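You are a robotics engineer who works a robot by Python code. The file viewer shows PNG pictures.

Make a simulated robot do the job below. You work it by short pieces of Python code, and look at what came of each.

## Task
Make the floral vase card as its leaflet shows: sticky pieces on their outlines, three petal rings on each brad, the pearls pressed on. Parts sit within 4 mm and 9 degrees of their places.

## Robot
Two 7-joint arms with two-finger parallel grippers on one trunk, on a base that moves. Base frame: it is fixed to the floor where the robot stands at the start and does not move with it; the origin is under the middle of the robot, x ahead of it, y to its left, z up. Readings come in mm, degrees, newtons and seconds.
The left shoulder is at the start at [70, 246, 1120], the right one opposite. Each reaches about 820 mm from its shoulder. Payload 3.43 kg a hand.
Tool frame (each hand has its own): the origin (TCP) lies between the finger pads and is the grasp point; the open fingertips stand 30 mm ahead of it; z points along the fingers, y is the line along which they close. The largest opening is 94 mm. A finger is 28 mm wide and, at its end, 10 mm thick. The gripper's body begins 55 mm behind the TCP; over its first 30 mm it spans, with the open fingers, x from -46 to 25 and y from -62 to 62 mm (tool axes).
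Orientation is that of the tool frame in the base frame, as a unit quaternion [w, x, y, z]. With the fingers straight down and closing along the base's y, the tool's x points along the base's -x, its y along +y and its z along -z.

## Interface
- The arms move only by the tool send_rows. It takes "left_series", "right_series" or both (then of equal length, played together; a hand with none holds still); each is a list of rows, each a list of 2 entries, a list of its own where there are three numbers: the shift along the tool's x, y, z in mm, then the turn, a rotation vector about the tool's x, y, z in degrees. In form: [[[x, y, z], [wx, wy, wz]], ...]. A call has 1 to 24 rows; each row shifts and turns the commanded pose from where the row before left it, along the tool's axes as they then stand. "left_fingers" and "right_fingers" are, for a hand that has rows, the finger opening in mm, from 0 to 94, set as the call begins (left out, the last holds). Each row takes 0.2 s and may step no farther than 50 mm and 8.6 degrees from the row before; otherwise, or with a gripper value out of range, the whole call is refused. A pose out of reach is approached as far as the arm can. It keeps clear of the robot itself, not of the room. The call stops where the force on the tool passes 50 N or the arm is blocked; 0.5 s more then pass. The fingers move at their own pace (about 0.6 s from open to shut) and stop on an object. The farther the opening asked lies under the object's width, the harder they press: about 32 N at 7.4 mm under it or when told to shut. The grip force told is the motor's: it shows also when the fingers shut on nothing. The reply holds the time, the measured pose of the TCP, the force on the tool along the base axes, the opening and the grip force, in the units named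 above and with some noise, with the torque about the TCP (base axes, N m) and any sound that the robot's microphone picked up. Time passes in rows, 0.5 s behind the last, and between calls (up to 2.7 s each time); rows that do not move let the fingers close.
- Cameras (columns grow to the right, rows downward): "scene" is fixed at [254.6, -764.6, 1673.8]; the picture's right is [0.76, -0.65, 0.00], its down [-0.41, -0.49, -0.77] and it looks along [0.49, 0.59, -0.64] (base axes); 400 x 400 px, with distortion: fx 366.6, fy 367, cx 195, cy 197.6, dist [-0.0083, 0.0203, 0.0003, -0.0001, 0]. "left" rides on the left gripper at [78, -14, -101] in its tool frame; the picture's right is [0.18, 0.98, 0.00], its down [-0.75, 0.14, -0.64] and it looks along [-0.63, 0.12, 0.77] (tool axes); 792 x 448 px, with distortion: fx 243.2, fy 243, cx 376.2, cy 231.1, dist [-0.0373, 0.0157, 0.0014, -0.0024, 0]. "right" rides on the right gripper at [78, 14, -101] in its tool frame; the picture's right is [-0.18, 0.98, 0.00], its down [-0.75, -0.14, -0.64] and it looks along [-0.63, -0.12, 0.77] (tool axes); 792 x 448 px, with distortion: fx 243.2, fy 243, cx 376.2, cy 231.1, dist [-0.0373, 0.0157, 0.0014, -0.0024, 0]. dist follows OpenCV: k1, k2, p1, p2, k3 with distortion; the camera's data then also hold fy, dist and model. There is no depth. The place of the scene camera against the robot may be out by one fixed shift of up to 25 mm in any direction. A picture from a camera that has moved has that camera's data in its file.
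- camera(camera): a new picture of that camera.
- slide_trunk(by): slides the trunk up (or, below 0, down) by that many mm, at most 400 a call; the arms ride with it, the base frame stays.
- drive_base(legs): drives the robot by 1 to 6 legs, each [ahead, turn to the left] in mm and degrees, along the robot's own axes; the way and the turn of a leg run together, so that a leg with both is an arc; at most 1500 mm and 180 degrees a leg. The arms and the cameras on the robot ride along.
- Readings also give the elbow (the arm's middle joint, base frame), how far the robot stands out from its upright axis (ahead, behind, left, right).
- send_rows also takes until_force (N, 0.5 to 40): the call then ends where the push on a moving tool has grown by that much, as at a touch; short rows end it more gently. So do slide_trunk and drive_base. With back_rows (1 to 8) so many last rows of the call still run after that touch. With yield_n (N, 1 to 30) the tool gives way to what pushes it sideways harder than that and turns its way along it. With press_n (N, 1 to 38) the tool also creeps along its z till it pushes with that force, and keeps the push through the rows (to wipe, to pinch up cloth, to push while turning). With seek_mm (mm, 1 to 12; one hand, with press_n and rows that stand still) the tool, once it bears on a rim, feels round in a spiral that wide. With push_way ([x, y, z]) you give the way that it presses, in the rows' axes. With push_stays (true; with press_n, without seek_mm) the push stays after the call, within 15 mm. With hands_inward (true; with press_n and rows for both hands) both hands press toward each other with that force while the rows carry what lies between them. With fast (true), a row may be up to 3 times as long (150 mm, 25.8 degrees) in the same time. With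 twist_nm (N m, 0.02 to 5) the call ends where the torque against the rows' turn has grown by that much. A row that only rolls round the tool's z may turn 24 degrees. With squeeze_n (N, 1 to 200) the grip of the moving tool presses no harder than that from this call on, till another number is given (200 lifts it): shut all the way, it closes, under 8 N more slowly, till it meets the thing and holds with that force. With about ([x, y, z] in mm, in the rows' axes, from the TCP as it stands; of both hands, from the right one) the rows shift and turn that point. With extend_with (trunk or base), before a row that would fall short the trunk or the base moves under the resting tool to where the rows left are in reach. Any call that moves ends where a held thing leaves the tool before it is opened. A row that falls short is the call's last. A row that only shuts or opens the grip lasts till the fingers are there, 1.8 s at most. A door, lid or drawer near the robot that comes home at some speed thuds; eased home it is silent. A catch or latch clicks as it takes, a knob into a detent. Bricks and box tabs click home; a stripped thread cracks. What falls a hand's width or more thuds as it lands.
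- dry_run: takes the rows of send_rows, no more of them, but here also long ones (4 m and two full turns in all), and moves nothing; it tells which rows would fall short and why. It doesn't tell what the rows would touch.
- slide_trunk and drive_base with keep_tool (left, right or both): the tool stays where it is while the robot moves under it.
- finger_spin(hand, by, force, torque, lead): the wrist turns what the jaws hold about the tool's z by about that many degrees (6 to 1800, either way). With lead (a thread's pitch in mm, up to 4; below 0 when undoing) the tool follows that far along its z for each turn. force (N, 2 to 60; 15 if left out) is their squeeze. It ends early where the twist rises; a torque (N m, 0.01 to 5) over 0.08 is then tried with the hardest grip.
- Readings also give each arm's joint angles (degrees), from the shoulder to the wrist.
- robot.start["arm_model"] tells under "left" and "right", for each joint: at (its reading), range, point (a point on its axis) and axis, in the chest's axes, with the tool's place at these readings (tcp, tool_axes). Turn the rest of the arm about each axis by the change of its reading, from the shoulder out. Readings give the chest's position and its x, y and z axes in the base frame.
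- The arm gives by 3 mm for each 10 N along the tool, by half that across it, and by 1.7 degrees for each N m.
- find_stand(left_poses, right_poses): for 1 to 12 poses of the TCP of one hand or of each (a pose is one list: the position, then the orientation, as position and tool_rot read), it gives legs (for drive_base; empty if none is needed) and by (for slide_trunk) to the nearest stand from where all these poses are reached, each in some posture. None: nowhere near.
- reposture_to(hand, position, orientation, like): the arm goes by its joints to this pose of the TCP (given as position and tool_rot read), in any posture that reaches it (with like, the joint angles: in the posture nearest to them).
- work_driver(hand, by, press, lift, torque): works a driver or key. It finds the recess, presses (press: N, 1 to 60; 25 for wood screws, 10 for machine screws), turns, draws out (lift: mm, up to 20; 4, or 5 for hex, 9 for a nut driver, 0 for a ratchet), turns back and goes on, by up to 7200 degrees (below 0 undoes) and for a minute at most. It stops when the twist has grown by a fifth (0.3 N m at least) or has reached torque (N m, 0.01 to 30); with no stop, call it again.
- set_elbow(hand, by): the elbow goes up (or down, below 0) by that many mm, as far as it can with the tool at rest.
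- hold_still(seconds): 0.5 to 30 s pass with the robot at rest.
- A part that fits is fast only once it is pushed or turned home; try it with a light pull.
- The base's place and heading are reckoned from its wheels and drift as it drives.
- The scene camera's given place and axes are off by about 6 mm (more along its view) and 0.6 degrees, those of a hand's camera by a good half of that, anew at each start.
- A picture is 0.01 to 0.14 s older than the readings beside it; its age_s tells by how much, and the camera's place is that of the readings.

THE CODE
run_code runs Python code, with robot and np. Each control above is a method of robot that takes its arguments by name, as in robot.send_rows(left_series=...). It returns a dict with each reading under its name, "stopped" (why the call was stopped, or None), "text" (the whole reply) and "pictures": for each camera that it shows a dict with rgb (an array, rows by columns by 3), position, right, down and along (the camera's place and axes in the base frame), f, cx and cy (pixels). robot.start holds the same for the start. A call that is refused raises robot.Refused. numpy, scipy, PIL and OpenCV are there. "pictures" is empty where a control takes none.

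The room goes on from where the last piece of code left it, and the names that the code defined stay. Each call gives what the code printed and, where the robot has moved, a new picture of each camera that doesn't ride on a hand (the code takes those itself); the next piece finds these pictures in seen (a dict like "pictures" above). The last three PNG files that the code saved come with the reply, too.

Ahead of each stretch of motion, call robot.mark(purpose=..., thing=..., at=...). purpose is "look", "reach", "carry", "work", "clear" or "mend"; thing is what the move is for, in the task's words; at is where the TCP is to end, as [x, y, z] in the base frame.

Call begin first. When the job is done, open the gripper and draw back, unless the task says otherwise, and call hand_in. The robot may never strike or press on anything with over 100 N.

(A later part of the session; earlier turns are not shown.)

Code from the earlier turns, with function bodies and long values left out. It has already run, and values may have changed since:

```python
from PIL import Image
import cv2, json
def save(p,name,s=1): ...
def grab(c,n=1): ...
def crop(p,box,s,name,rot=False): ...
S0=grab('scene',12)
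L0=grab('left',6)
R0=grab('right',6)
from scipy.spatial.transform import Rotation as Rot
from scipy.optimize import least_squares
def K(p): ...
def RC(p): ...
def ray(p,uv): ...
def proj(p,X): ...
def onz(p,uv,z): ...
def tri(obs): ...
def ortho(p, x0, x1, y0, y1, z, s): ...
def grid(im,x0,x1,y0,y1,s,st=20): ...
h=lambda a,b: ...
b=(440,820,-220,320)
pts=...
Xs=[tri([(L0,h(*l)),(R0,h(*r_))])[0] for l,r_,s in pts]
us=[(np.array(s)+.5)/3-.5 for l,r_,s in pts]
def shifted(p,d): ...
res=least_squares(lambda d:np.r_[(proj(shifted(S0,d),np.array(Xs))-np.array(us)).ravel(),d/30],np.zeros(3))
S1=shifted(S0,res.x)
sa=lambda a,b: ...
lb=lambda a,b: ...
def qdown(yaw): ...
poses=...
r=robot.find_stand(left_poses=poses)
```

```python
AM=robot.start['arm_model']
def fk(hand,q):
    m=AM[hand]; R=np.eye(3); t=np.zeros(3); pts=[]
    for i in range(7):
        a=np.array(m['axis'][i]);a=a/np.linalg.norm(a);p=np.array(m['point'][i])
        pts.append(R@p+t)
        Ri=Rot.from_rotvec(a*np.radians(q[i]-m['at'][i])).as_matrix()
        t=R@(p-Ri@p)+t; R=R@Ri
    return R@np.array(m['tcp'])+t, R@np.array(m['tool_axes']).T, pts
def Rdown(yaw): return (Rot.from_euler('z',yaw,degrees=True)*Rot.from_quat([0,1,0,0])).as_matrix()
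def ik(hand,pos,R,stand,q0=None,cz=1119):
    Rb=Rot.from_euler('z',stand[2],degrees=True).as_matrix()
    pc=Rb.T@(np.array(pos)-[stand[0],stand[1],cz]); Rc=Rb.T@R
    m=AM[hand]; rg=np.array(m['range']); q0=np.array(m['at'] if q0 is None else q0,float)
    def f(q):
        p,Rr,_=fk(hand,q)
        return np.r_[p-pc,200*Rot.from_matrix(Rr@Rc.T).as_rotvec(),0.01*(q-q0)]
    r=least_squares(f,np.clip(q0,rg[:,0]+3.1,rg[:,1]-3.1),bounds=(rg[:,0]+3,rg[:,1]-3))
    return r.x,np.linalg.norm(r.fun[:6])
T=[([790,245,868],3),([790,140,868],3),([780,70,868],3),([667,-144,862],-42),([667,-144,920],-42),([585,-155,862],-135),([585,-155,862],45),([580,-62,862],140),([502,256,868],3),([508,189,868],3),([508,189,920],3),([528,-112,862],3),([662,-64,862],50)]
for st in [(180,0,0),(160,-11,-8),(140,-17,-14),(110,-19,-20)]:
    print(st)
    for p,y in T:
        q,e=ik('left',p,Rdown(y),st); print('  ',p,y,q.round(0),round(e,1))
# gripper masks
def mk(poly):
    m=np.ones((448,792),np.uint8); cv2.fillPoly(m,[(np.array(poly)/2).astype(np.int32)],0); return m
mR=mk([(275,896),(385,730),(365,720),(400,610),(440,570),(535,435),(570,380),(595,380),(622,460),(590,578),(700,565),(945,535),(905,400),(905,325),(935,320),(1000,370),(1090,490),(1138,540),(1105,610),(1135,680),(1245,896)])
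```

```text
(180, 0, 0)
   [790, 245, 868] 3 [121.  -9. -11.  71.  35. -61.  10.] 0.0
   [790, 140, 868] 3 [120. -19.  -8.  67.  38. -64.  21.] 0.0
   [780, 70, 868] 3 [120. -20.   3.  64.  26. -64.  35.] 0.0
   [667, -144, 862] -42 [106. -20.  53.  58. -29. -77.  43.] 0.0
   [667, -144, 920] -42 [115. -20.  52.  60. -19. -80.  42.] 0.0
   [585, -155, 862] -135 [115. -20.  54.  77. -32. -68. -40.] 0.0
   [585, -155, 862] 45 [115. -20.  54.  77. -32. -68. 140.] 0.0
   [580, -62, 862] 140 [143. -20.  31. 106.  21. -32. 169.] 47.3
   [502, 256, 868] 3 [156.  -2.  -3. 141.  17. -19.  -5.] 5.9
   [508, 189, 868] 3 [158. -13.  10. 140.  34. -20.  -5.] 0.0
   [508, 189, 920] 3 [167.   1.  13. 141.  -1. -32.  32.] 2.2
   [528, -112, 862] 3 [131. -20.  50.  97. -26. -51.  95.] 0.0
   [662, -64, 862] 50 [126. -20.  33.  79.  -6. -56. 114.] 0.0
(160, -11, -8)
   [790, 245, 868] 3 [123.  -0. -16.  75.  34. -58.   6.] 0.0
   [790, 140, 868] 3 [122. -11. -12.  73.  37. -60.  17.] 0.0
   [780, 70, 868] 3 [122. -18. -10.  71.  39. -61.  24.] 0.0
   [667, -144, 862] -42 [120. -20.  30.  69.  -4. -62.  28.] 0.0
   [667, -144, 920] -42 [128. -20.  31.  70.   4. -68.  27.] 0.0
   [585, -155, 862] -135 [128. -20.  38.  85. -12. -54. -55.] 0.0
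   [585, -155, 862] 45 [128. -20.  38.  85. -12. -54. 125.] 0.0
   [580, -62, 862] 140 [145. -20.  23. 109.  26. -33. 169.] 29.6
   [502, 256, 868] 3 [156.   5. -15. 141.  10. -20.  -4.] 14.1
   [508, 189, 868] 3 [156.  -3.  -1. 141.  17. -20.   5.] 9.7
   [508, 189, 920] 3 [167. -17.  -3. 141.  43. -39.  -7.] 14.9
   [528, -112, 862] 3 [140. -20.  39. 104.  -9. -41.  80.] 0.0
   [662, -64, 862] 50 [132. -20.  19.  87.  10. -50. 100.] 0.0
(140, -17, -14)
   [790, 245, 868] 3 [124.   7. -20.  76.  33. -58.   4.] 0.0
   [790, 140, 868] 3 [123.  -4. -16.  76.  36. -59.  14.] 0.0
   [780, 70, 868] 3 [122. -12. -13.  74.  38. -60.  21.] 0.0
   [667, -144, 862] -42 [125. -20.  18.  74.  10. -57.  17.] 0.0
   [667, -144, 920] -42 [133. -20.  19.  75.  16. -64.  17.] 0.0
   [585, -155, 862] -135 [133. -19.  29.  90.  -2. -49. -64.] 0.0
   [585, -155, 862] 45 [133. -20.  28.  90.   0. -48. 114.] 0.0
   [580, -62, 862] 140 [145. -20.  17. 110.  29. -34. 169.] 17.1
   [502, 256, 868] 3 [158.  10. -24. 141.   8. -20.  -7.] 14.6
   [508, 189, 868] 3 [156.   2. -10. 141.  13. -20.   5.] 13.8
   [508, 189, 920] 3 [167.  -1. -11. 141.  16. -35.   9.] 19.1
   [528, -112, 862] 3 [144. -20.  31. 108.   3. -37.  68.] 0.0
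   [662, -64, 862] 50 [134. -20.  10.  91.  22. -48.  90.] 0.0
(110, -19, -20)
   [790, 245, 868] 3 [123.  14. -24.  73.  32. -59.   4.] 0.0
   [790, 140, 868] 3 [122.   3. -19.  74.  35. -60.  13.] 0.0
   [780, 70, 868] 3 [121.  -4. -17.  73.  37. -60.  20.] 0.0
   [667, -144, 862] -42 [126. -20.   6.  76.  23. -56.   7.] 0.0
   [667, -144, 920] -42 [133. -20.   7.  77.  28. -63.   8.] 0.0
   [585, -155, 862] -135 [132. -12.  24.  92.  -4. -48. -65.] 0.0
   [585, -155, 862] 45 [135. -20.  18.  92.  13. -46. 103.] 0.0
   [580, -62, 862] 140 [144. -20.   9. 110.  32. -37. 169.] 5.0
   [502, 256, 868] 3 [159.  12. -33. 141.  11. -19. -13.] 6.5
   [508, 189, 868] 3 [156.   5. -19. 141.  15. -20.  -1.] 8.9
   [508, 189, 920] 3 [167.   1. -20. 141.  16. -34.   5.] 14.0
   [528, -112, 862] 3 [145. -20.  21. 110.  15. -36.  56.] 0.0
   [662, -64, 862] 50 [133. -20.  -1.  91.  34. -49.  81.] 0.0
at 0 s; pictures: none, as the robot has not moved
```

```python
from scipy.ndimage import distance_transform_edt, map_coordinates
from scipy.optimize import minimize
def Rq(q): return Rot.from_quat([q[1],q[2],q[3],q[0]]).as_matrix()
def qR(R): q=Rot.from_matrix(R).as_quat(); return [q[3],q[0],q[1],q[2]]
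CAM0={'left':(np.array([78,-14,-101.]),),'right':(np.array([78,14,-101.]),)}
st0=robot.start
CT={}
for hd,p in [('left',L0),('right',R0)]:
    r=robot.camera(camera=hd); p=r['pictures'][hd]
    print(r.keys())
    R=Rq(st0[hd+'_tool_rot']); CT[hd]=(R.T@(p['position']-np.array(st0[hd+'_position'])),RC(p)@R); print(CT[hd])
def camat(hd,pos,R):
    c=dict(L0 if hd=='left' else R0); c['position']=np.array(pos)+R@CT[hd][0]; M=CT[hd][1]@R.T
    c['right'],c['down'],c['along']=M; return c
BL=np.array([918,-192,824.]);TL=np.array([1069.5,-180.5,1081]);BR=np.array([941,-609.5,824.])
nl=np.cross(BR-BL,TL-BL);nl/=np.linalg.norm(nl);print(nl)
def onleaf(uv):
    d=ray(S1,uv);return S1['position']+d*((BL-S1['position'])@nl)/(d@nl)
LP=np.array([onleaf(sa(*u)) for u in [(660,850),(770,910),(690,1050),(585,980),(760,510),(1020,550),(1110,630),(540,330),(270,600),(260,420)]]);print(LP.round())
CP=np.array([[510,-45,828],[517,-183,828],[700,-175,828],[692,-33,828],[620,-110,880]])
dm=distance_transform_edt(np.pad(mR,1))[1:-1,1:-1]-distance_transform_edt(1-mR)
def free(uv):
    u=np.clip(uv[:,0],0,791);v=np.clip(uv[:,1],0,447)
    return map_coordinates(dm,[v,u],order=1)-np.abs(u-uv[:,0])-np.abs(v-uv[:,1])
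def resol(c,X,a,b):
    J=np.array([proj(c,X+a)-proj(c,X),proj(c,X+b)-proj(c,X)]); return np.linalg.svd(J)[1]
e1=(BR-BL)/np.linalg.norm(BR-BL);e2=np.cross(nl,e1)
HP=np.array([[0,57,30],[0,-57,30],[25,62,-55],[25,-62,-55],[-46,62,-55],[-46,-62,-55],[100,14,-101],[0,0,-190]])
stand=(119.6,-8.4,-8)
sh=np.array([155,-262,1119.])
def cost(v,pr=False):
    pos=v[:3]*100;R=Rot.from_rotvec(v[3:]).as_matrix()@Rdown(0);c=camat('right',pos,R)
    f=np.r_[free(proj(c,LP)),free(proj(c,CP))]
    w=np.r_[np.ones(7),.2,.2,.2,np.ones(5)]
    H=pos+HP@R.T
    pen=(w*np.clip(12-f,0,None)).sum()*.02+np.clip(930-H[:,2],0,None).sum()*.02+np.clip(H[:,1]+330,0,None).sum()*.02+np.clip(50-np.abs((H-BL)@nl),0,None).sum()*.02+max(0,np.linalg.norm(H[-1]-sh)-590)*.02
    a=resol(c,LP[:4].mean(0),e1,e2);b=resol(c,np.array([620,-110,850.]),np.array([1,0,0]),np.array([0,0,1]))
    if pr: print(pos.round(),np.degrees(v[3:]).round(),c['position'].round(),f.round(),a,b,pen)
    return pen+1/max(a[1],.05)+.4/max(b[1],.05)+.1*np.linalg.norm(v[3:])
rng=np.random.default_rng(0);out=[]
for i in range(14):
    v=np.r_[np.array([7,-4.3,10])+rng.normal(size=3)*.5,rng.normal(size=3)*.6]
    r=minimize(cost,v,method='Powell',options=dict(maxfev=1500)); r=minimize(cost,r.x,method='Nelder-Mead',options=dict(maxfev=1000));out.append((r.fun,r.x))
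out.sort(key=lambda a:a[0])
for f,v in out[:5]: print(round(f,2));cost(v,True)
```

```text
dict_keys(['stopped', 'text', 'taken', 'pictures'])
(array([  77.8       ,  -12.9981738 , -100.92619817]), array([[ 0.18392533,  0.98293648,  0.0027111 ],
       [-0.75473106,  0.14298988, -0.6402616 ],
       [-0.62972415,  0.11571418,  0.76815215]]))
dict_keys(['stopped', 'text', 'taken', 'pictures'])
(array([  78.9       ,   14.7995702 , -100.22979957]), array([[-1.82719833e-01,  9.83165017e-01,  1.09040624e-04],
       [-7.53281332e-01, -1.39925000e-01, -6.42641603e-01],
       [-6.31807485e-01, -1.17505505e-01,  7.66166926e-01]]))
[-0.85956512 -0.04735329  0.50882754]
[[ 971. -476.  888.]
 [ 975. -523.  890.]
 [ 942. -525.  833.]
 [ 939. -477.  833.]
 [1041. -442. 1008.]
 [1061. -531. 1034.]
 [1057. -571. 1024.]
 [1047. -328. 1029.]
 [ 963. -277.  892.]
 [ 996. -233.  951.]]
1.63
[ 705. -458.  975.] [ 30. -60.  58.] [ 636. -563.  949.] [130.  55.  13.  55.  64.  84.  12.   3.  47.  17.  66.  12.  76.  72.
  86.] [2.06952419 1.15984419] [0.93263631 0.69438124] 0.03795744982352158
1.64
[ 723. -449.  977.] [ 25. -58.  58.] [ 650. -552.  959.] [124.  72.  12.  50.  58.  86.  12.  -8.  44.  26.  81.  12.  85.  72.
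  96.] [2.00092408 1.17031413] [1.01417002 0.72594058] 0.08195109300574271
1.64
[ 731. -454.  972.] [ 25. -58.  59.] [ 659. -558.  953.] [126.  77.  12.  51.  55.  87.  12. -11.  44.  27.  89.  12.  83.  71.
  95.] [1.99055398 1.19130877] [0.99925993 0.7198131 ] 0.09141149950030472
1.82
[ 665. -384.  993.] [  9. -51.  54.] [ 573. -472.  998.] [121.  92.  32.  63.  76.  80.  21.   1.  26.  13.  71.  12.  53.  46.
  74.] [1.50868647 0.89925923] [1.08993419 0.75512149] 0.044000946427255265
1.92
[ 786. -545.  997.] [-27. -72.  77.] [ 712. -649.  988.] [88. 48. 12. 64. 47. 92. 71. 42. 18. 46. 41. 12. 22. 12. 14.] [1.0810242  0.92714146] [0.89041938 0.61200797] 4.666401443955692e-06
at 0 s; pictures: none, as the robot has not moved
```

```python
robot.mark(purpose='reach',thing='the parts tray and the card',at=[652,237,1093])
r=robot.drive_base(legs=[[120,-8]]); print(r['text'])
```

```text
t: 1.7
left_position: [657.2, 236.8, 1093.9]
left_tool_rot: [-0.001, 0.068, 0.998, 0.0]
left_force: [-0.3, 0.7, -0.6]
left_torque: [0.01, 0.03, -0.01]
left_gripper_width: 94.0
left_finger_force: 0.0
left_joint angles: [162.0, -5.3, -15.5, 96.9, 33.1, -79.6, 5.2]
left_elbow: [339.9, 189.8, 1386.7]
right_position: [466.3, -120.6, 1071.9]
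right_tool_rot: [-0.001, 0.068, 0.998, 0.0]
right_force: [1.2, 1.1, -0.4]
right_torque: [0.03, 0.04, -0.01]
right_gripper_width: 94.0
right_finger_force: 0.1
right_joint angles: [169.4, 12.6, 41.1, 120.1, 1.3, -72.2, 69.2]
right_elbow: [227.7, -315.2, 1397.2]
trunk travel left (down, up): [-700.0, 140.0]
robot x, y, heading: [123.9, -7.4, -7.8]
stands out: [541.0, 272.0, 379.0, 361.0]
chest position: [124.8, -8.9, 1120.8]
chest axes: [[0.9907, -0.1362, -0.0016], [0.1362, 0.9907, 0.0003], [0.0016, -0.0006, 1.0]]
at 2 s; pictures: scene
```

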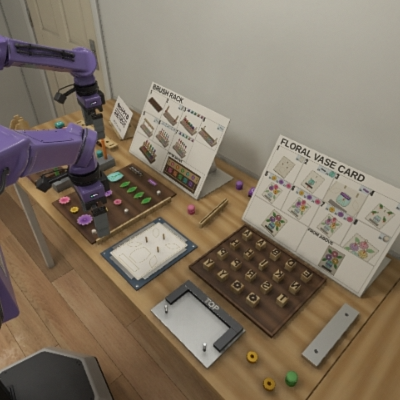

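```python
def grab(c,n=6):
    ps=[robot.camera(camera=c)['pictures'][c] for i in range(n)]
    p=dict(ps[-1]); p['rgb']=np.clip(np.mean([q['rgb'].astype(float) for q in ps],0)+.5,0,255).astype(np.uint8)
    for k in ['position','right','down','along']: p[k]=np.mean([q[k] for q in ps],0)
    p['sd']=np.std([q['position'] for q in ps],0); p['cam']=c
    return p
L1=grab('left',8);R1=grab('right',8);print(L1['sd'],R1['sd'],L1['position'],R1['position'])
save(L1,'a.png',2);save(R1,'b.png',2)
from scipy.spatial.transform import Slerp
from scipy.interpolate import CubicSpline
last=r
CMD={hd:(np.array(r[hd+'_position'],float),Rq(r[hd+'_tool_rot'])) for hd in ['left','right']}
def path(p0,R0_,wps,vmax=42,wmax=7.5,blend=25,nmin=2):
    # wps: list of (pos,R or None); corners are rounded; eased start and end
    P=[np.array(p0,float)];Rs=[R0_]
    for p,R in wps: P.append(np.array(p,float));Rs.append(Rs[-1] if R is None else R)
    P=np.array(P);Rr=Rot.from_matrix(np.array(Rs))
    d=np.array([max(np.linalg.norm(P[i+1]-P[i])/vmax,np.degrees((Rr[i].inv()*Rr[i+1]).magnitude())/wmax,1e-4) for i in range(len(P)-1)])
    s=np.r_[0,np.cumsum(d)];N=600;ss=np.linspace(0,s[-1],N)
    Q=np.c_[[np.interp(ss,s,P[:,k]) for k in range(3)]].T
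    rv=(Slerp(s,Rr)(ss))
    if len(P)>2 and blend>0:
        w=int(min(N/4,blend/vmax/s[-1]*N/2))
        if w>0:
            Qp=np.r_[2*Q[0]-Q[w:0:-1],Q,2*Q[-1]-Q[-2:-w-2:-1]]
            Q=np.c_[[np.convolve(Qp[:,k],np.ones(2*w+1)/(2*w+1),'valid') for k in range(3)]].T
    n=max(nmin,int(np.ceil(s[-1]+1.6)))
    v=np.ones(n)
    if n>=4: v[0]=.4;v[1]=.85;v[-1]=.3;v[-2]=.75
    elif n==3: v[:]=[.7,1,.5]
    elif n==2: v[:]=[1,.6]
    u=np.cumsum(v)/v.sum()*s[-1]
    pos=np.c_[[np.interp(u,ss,Q[:,k]) for k in range(3)]].T
    RR=Slerp(s,Rr)(np.clip(u,0,s[-1])).as_matrix()
    return list(zip(pos,RR))
def torows(p,R,poses):
    rows=[]
    for p2,R2 in poses:
        rows.append([list(map(float,R.T@(p2-p))),list(map(float,Rot.from_matrix(R.T@R2).as_rotvec(degrees=True)))]);p,R=p2,R2
    return rows
def plan(hd,wps,**k):
    ps=path(*CMD[hd],wps,**k);return torows(*CMD[hd],ps),ps
def yawof(R): return np.degrees(np.arctan2(-R[1,0],-R[0,0]))
def show(r,hd='left'):
    R=Rq(r[hd+'_tool_rot'])
    print('t',r['t'],'stop',r['stopped'],'pos',r[hd+'_position'],'cmd',CMD[hd][0].round(1),'yaw %.1f'%yawof(R),'zax',R[:,2].round(3),'F',r[hd+'_force'],'w',r[hd+'_gripper_width'],'gf',r[hd+'_finger_force'],'q',r[hd+'_joint angles'])
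    ex=[l for l in r['text'].split('\n') if not l.startswith(('t:','left_','right_','trunk','robot x','stands','chest','at '))]
    if ex: print('  ',ex)
def go(hd,wps,fingers=None,still=0,opt={},**k):
    global last
    rows,ps=plan(hd,wps,**k); rows+= [[[0,0,0],[0,0,0]]]*still
    for i in range(0,len(rows),24):
        a={hd+'_series':rows[i:i+24]}
        if fingers is not None: a[hd+'_fingers']=fingers
        r=robot.send_rows(**a,**opt); last=r
        if r['stopped']:
            CMD[hd]=(np.array(r[hd+'_position'],float),ps[-1][1]);break
    else: CMD[hd]=ps[-1]
    show(r,hd);return r
v=out[0][1];RV=Rot.from_rotvec(v[3:]).as_matrix()@Rdown(0);PV=v[:3]*100
rows,ps=plan('right',[(PV,RV)]);print(len(rows))
print(robot.dry_run(right_series=rows)['text'])
```

```text
[1.13686838e-13 2.84217094e-14 0.00000000e+00] [5.68434189e-14 1.42108547e-14 0.00000000e+00] [ 578.8  234.4 1194.8] [ 390.6  -95.8 1172.8]
15
every row is in reach
at 2 s; pictures: scene, a.png, b.png
```

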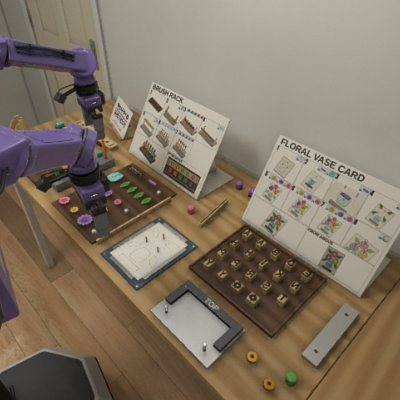

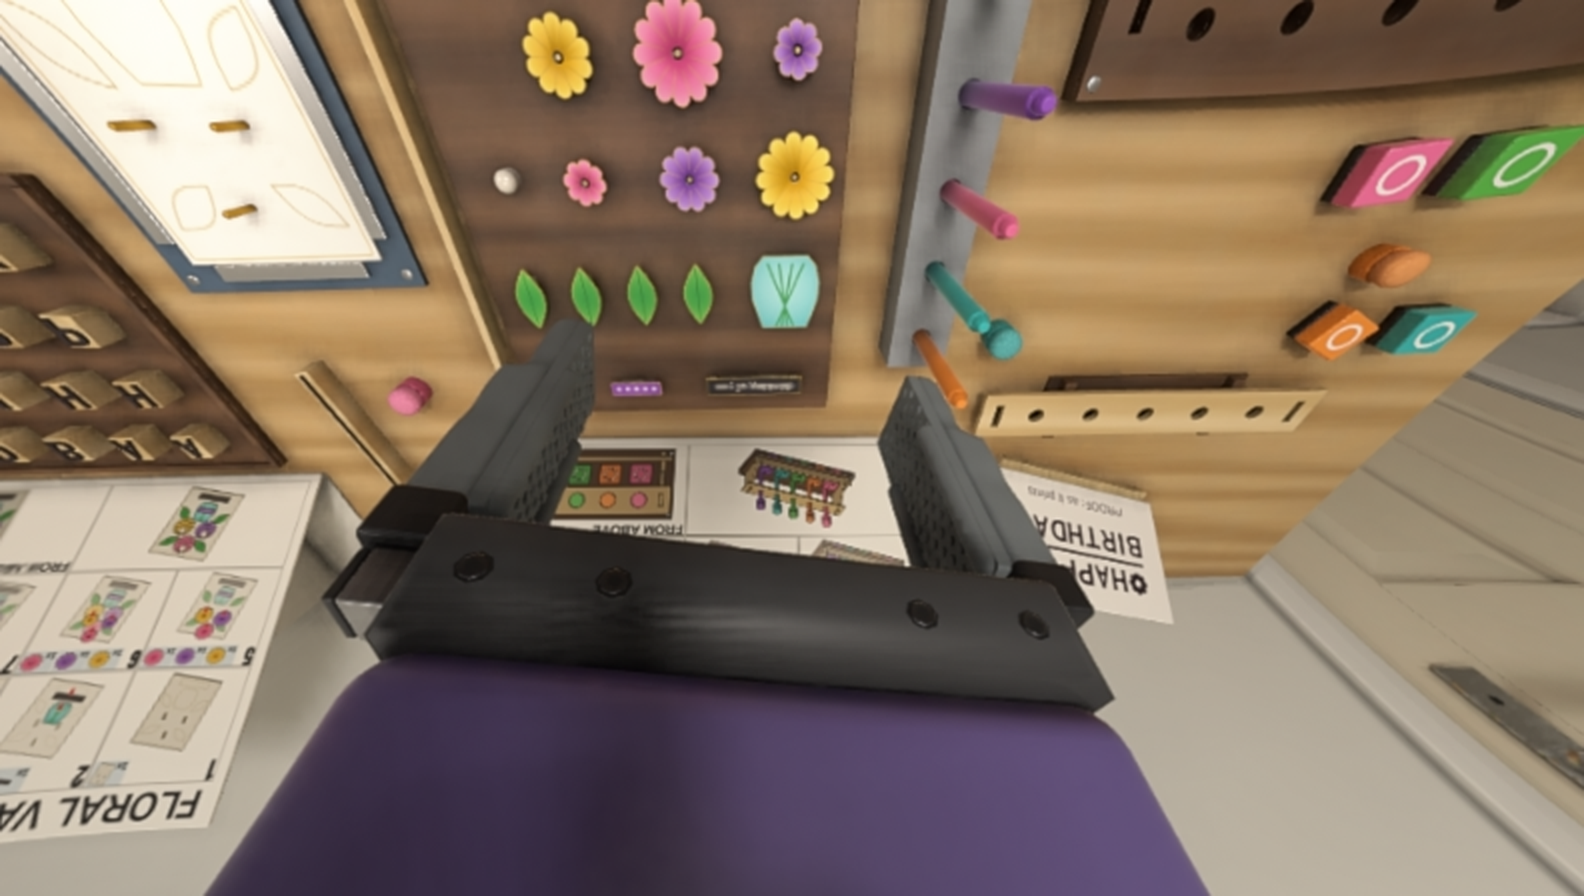

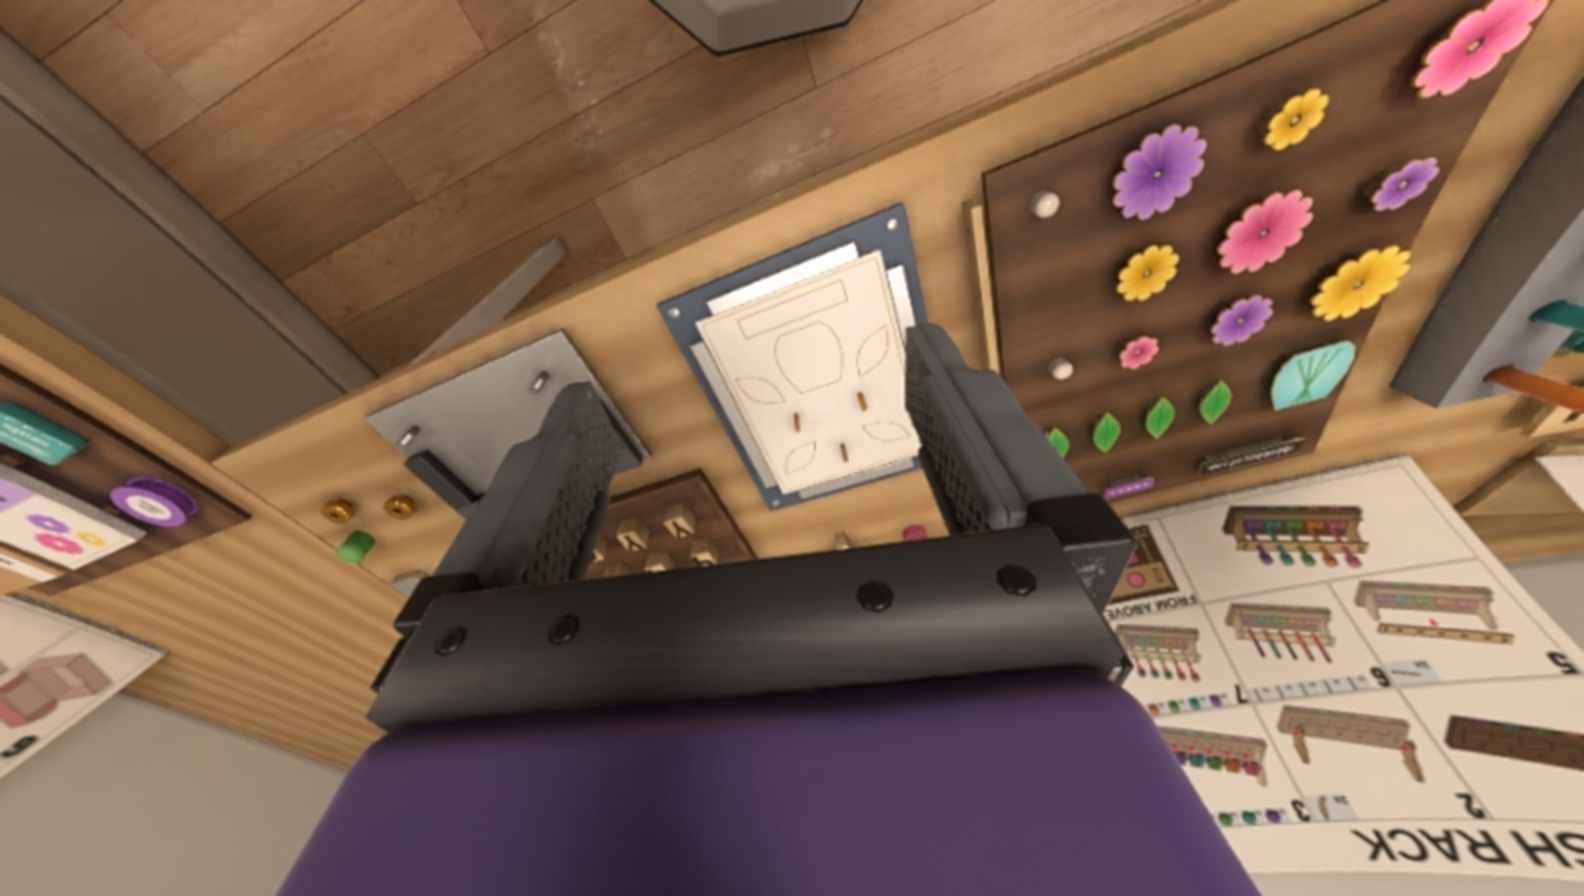

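```python
for n,l,r_ in [('yelM',(558,57),(1148,272)),('pinkL',(678,53),(1265,232)),('purS',(797,49),(1404,184)),('pinkS',(585,183),(1139,352)),('purM',(689,179),(1242,320)),('yelL',(795,176),(1359,283)),('pearl',(505,180),(1062,369)),('band',(637,388),(1129,487)),('banner',(754,386),(1251,457)),('vaseTL',(809,327),(1328,396)),('vaseTR',(762,327),(1275,410)),('cardTR',(191,264),(782,493)),('screw',(193,279),(776,503))]:
    print(n,tri([(L1,h(*l)),(R1,h(*r_))]))
b=(600,840,20,340)
Image.fromarray(grid(ortho(L1,*b,839,4),*b,4)).save('a.png')
b=(480,720,-220,0)
Image.fromarray(grid(ortho(R1,*b,828,4),*b,4)).save('b.png')
```

```text
yelM (array([578.24329689, 126.12104677, 841.43950952]), [array([ 0.6, -1.8]), array([-0.8,  1.4])])
pinkL (array([573.37252796, 193.70233093, 841.7785359 ]), [array([ 0.7, -1.7]), array([-1.1,  1.5])])
purS (array([568.41501596, 260.11356096, 842.65453653]), [array([ 0.8, -1.6]), array([-1.7,  1.6])])
pinkS (array([641.9688953 , 130.46997654, 841.62594673]), [array([ 0.4, -1. ]), array([-0.4,  0.8])])
purM (array([636.44231786, 197.56915574, 842.71266281]), [array([ 0.5, -1.1]), array([-0.7,  1. ])])
yelL (array([631.39772697, 265.10112252, 842.22152465]), [array([ 0.7, -1.1]), array([-1. ,  1.1])])
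pearl (array([643.17126244,  77.20683398, 836.54023109]), [array([ 0.4, -1. ]), array([-0.3,  0.9])])
band (array([796.47028465, 147.62522995, 839.175953  ]), [array([ 0.2, -0.4]), array([-0.1,  0.4])])
banner (array([787.89492033, 246.18213132, 842.07668108]), [array([ 0.3, -0.6]), array([-0.3,  0.6])])
vaseTL (array([734.05751261, 285.98849714, 841.0485436 ]), [array([ 0.4, -0.6]), array([-0.4,  0.6])])
vaseTR (array([735.95068667, 249.69143328, 841.39283147]), [array([ 0.3, -0.5]), array([-0.3,  0.5])])
cardTR (array([ 710.51309571, -172.28917958,  827.59131291]), [array([ 0.6, -0.9]), array([-0.1,  0.8])])
screw (array([ 723.24230989, -182.00279778,  825.18030383]), [array([ 0.4, -0.5]), array([-0.1,  0.4])])
at 2 s; pictures: a.png, b.png
```

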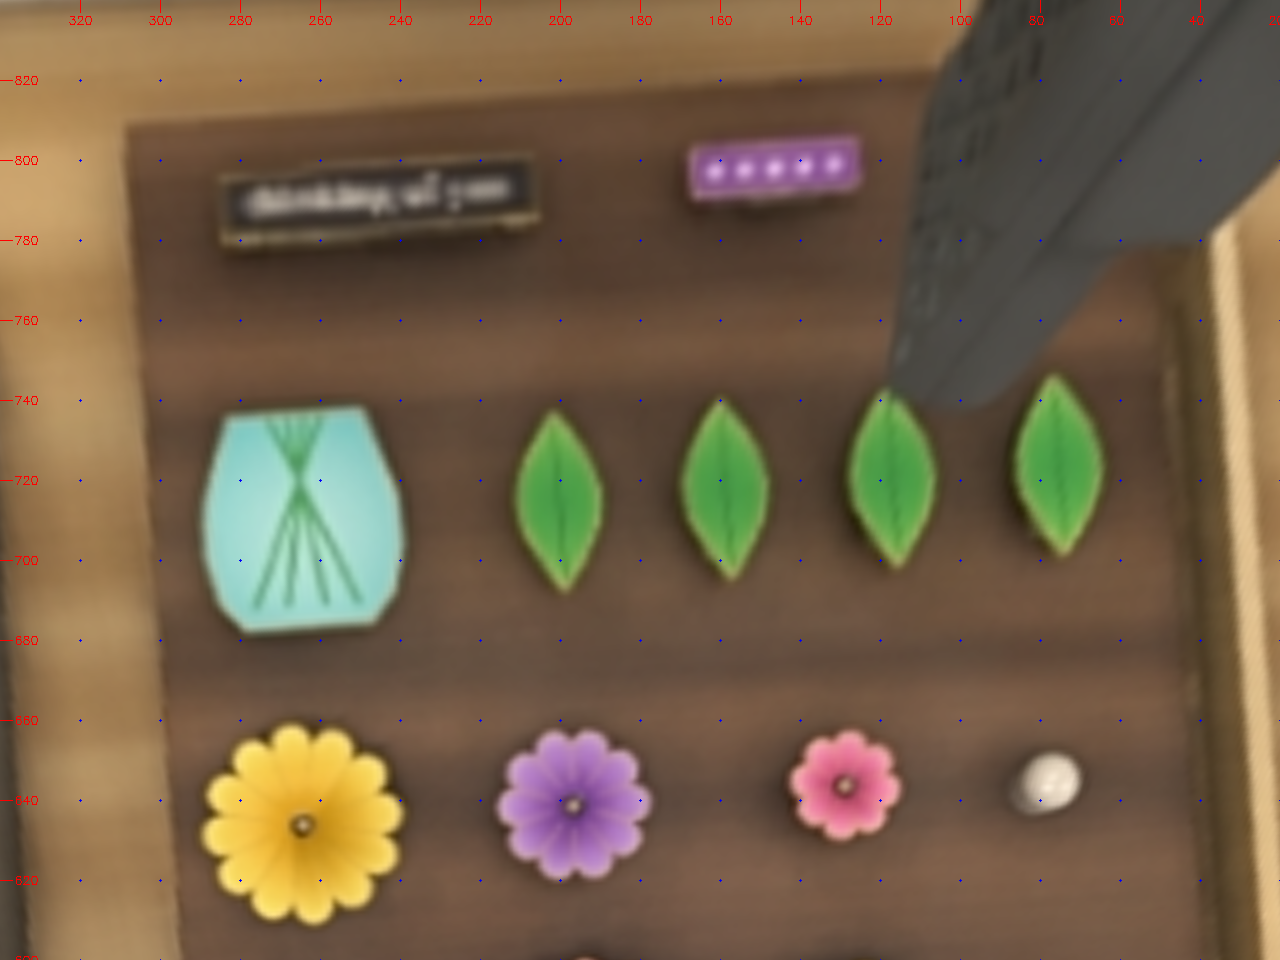

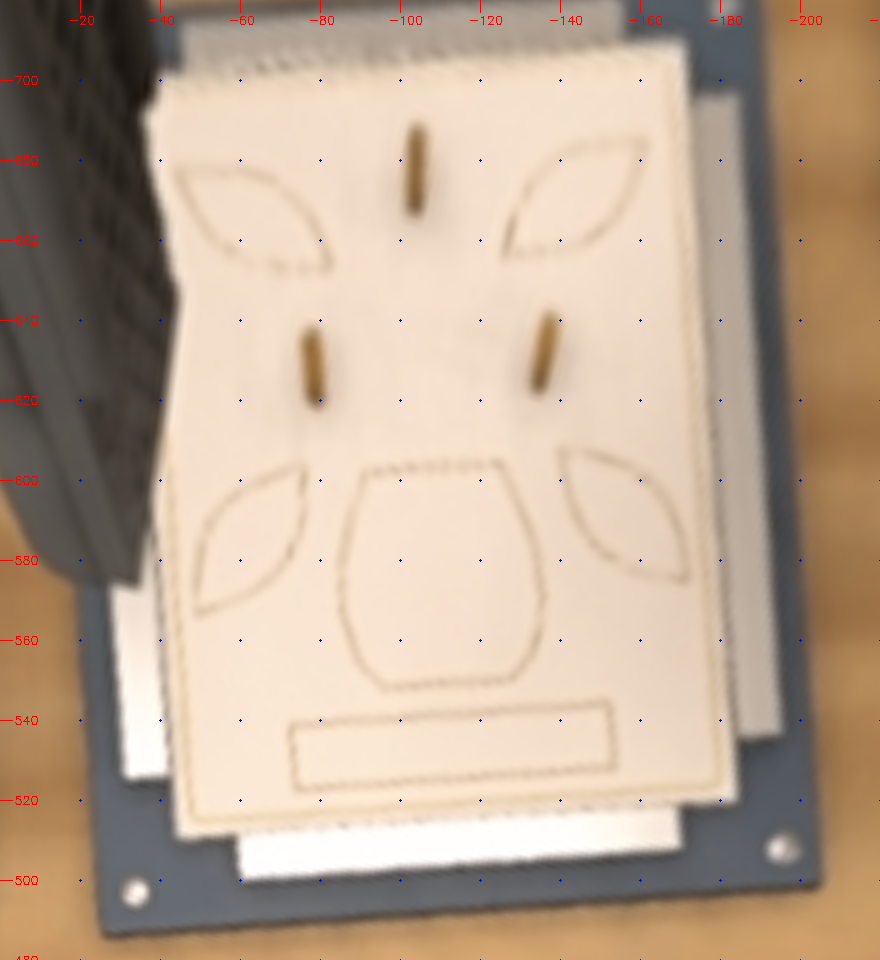

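```python
print('orange brush top',tri([(L1,h(960,400)),(L0,h(760,560))])[0], onz(L1,h(922,340),845), onz(L1,h(935,270),845))
rowsR,psR=plan('right',[(PV,RV)])
psL=path(*CMD['left'],[([788,245,918],Rdown(3.9))],nmin=len(rowsR));rowsL=torows(*CMD['left'],psL)
print(robot.dry_run(left_series=rowsL,right_series=rowsR)['text'])
robot.mark(purpose='reach',thing='the banner (the other hand reads the leaflet)',at=[788,245,918])
r=robot.send_rows(left_series=rowsL,right_series=rowsR);last=r
CMD['left']=psL[-1];CMD['right']=psR[-1];show(r);show(r,'right')
L2=grab('left');R2=grab('right',10)
save(L2,'a.png',2);Image.fromarray(R2['rgb']).rotate(180).resize((1584,896),Image.LANCZOS).save('b.png')
```

```text
orange brush top [735.7800519  371.26087776 933.78755944] [739.20537066 374.43141097 845.        ] [685.49015889 369.54465426 845.        ]
every row is in reach
t 5.3 stop None pos [787.4, 246.0, 918.2] cmd [788. 245. 918.] yaw 3.7 zax [-0.004 -0.    -1.   ] F [-0.2, -0.1, 0.0] w 94.0 gf 0.1 q [122.2, 1.5, -15.7, 63.7, 33.9, -70.9, 14.1]
   ["left joints allow a turn about the tool's z of: [220.0, -170.0]", "right joints allow a turn about the tool's z of: [270.0, -100.0]"]
t 5.3 stop None pos [702.6, -458.5, 975.9] cmd [ 705.2 -458.3  975.4] yaw 72.8 zax [ 0.457  0.77  -0.445] F [0.6, 0.7, 0.9] w 94.0 gf 0.0 q [97.8, 58.3, 64.9, 58.1, 12.4, -78.4, -77.4]
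   ["left joints allow a turn about the tool's z of: [220.0, -170.0]", "right joints allow a turn about the tool's z of: [270.0, -100.0]"]
at 5 s; pictures: scene, a.png, b.png
```

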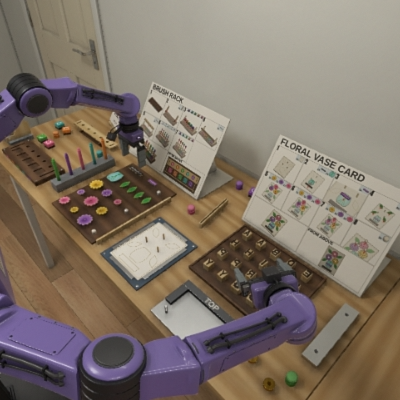

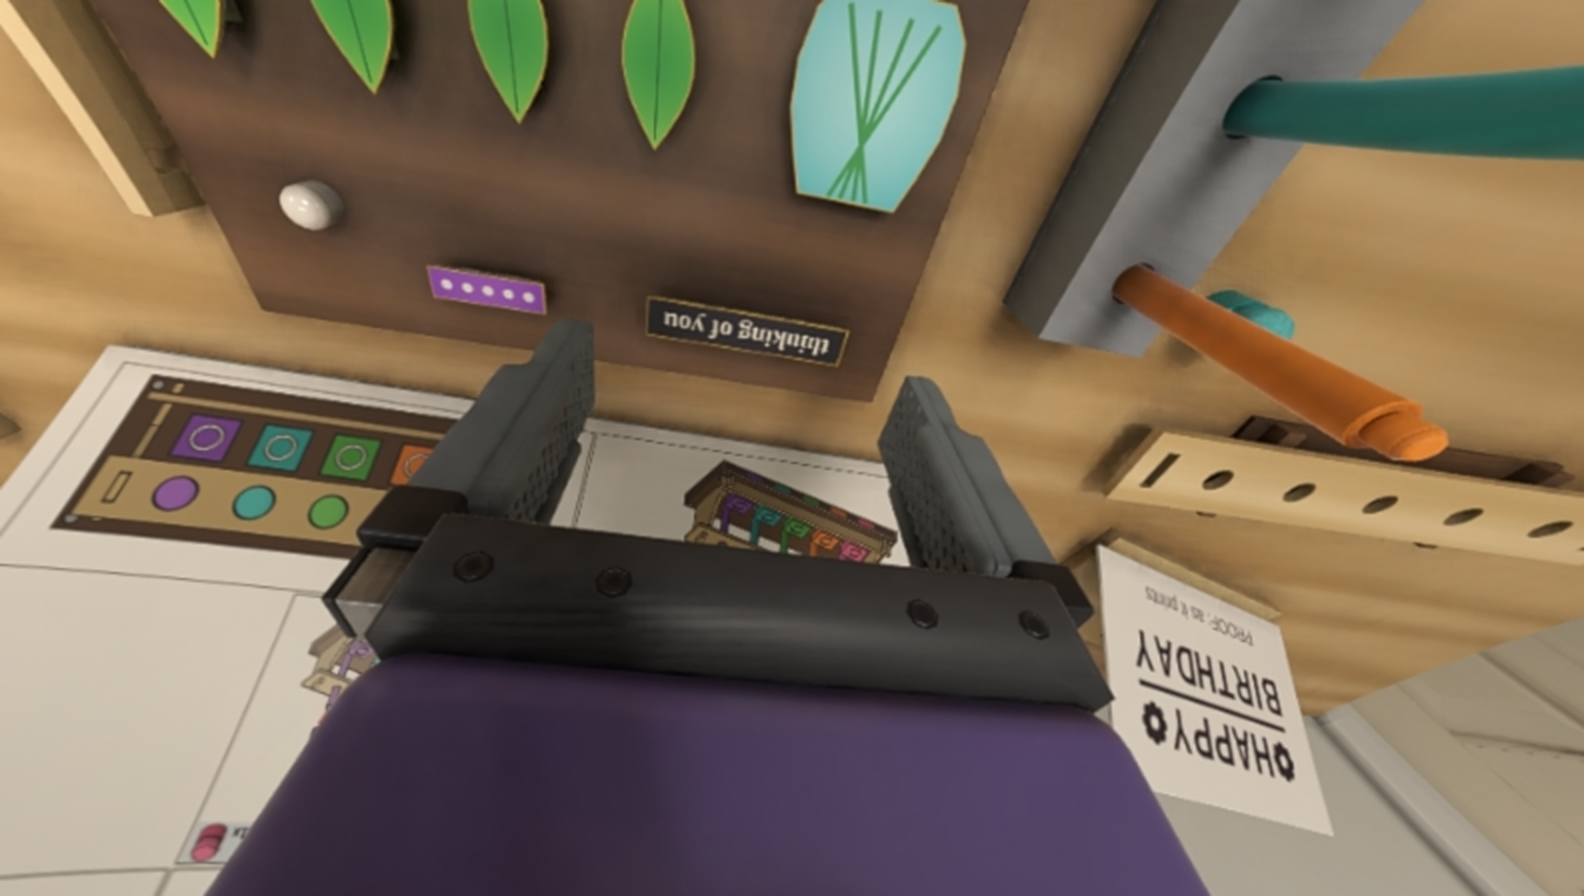

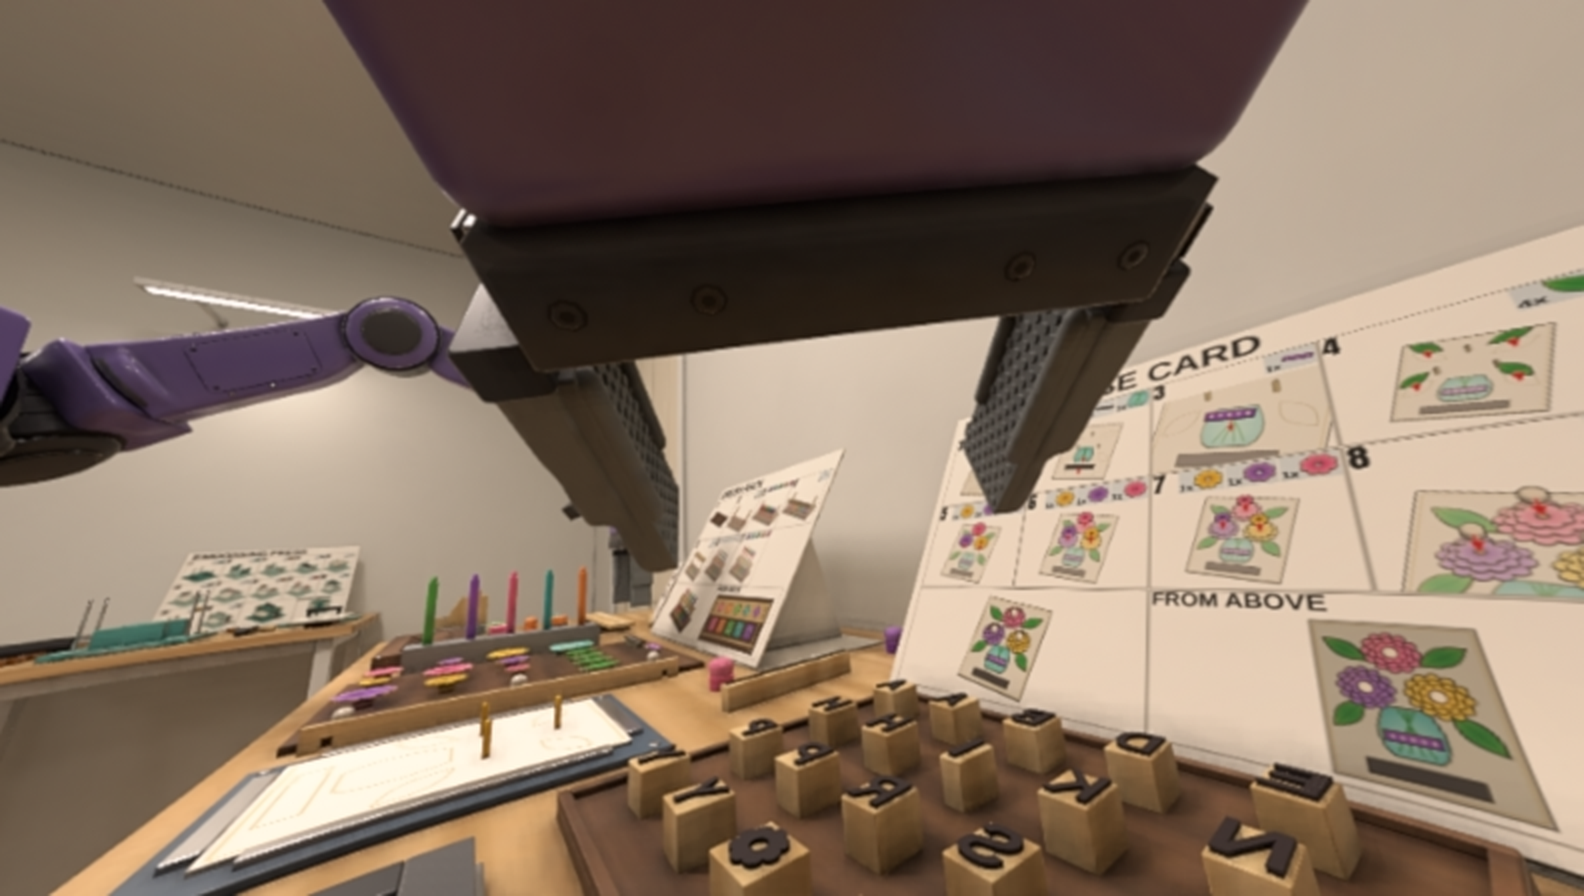

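```python
def und(p,uv): return cv2.undistortPointsIter(np.array(uv,float).reshape(-1,1,2),K(p),np.array(p['dist']),None,None,(3,50,1e-9)).reshape(-1,2)
def dis(p,xy):
    x=xy[...,0];y=xy[...,1];r2=x*x+y*y;k1,k2,p1,p2,k3=p['dist'];f=1+k1*r2+k2*r2*r2
    return np.stack([p['f']*(x*f+2*p1*x*y+p2*(r2+2*x*x))+p['cx'],p['fy']*(y*f+p1*(r2+2*y*y)+2*p2*x*y)+p['cy']],-1)
hr=lambda a,b:np.array([792-(a+.5)/2-.5,448-(b+.5)/2-.5])
def rect(p,quad,W,H,s,m=10):
    Hm=cv2.getPerspectiveTransform(np.float32([[0,0],[W,0],[W,H],[0,H]]),np.float32(und(p,quad)))
    X,Y=np.meshgrid((np.arange(int((W+2*m)*s))+.5)/s-m,(np.arange(int((H+2*m)*s))+.5)/s-m)
    q=np.stack([X,Y,np.ones_like(X)],-1)@Hm.T; uv=dis(p,q[...,:2]/q[...,2:]).astype(np.float32)
    return cv2.remap(p['rgb'],uv[...,0],uv[...,1],cv2.INTER_CUBIC)
im=rect(R2,[hr(1309,619),hr(1477,629),hr(1558,830),hr(1335,773)],140,190,6)
Image.fromarray(im).save('a.png')
crop(R2,(0,130,240,320),6,'b.png',True)
crop(R2,(430,0,730,150),5,'c.png',True)
```

```text
at 5 s; pictures: a.png, b.png, c.png
```

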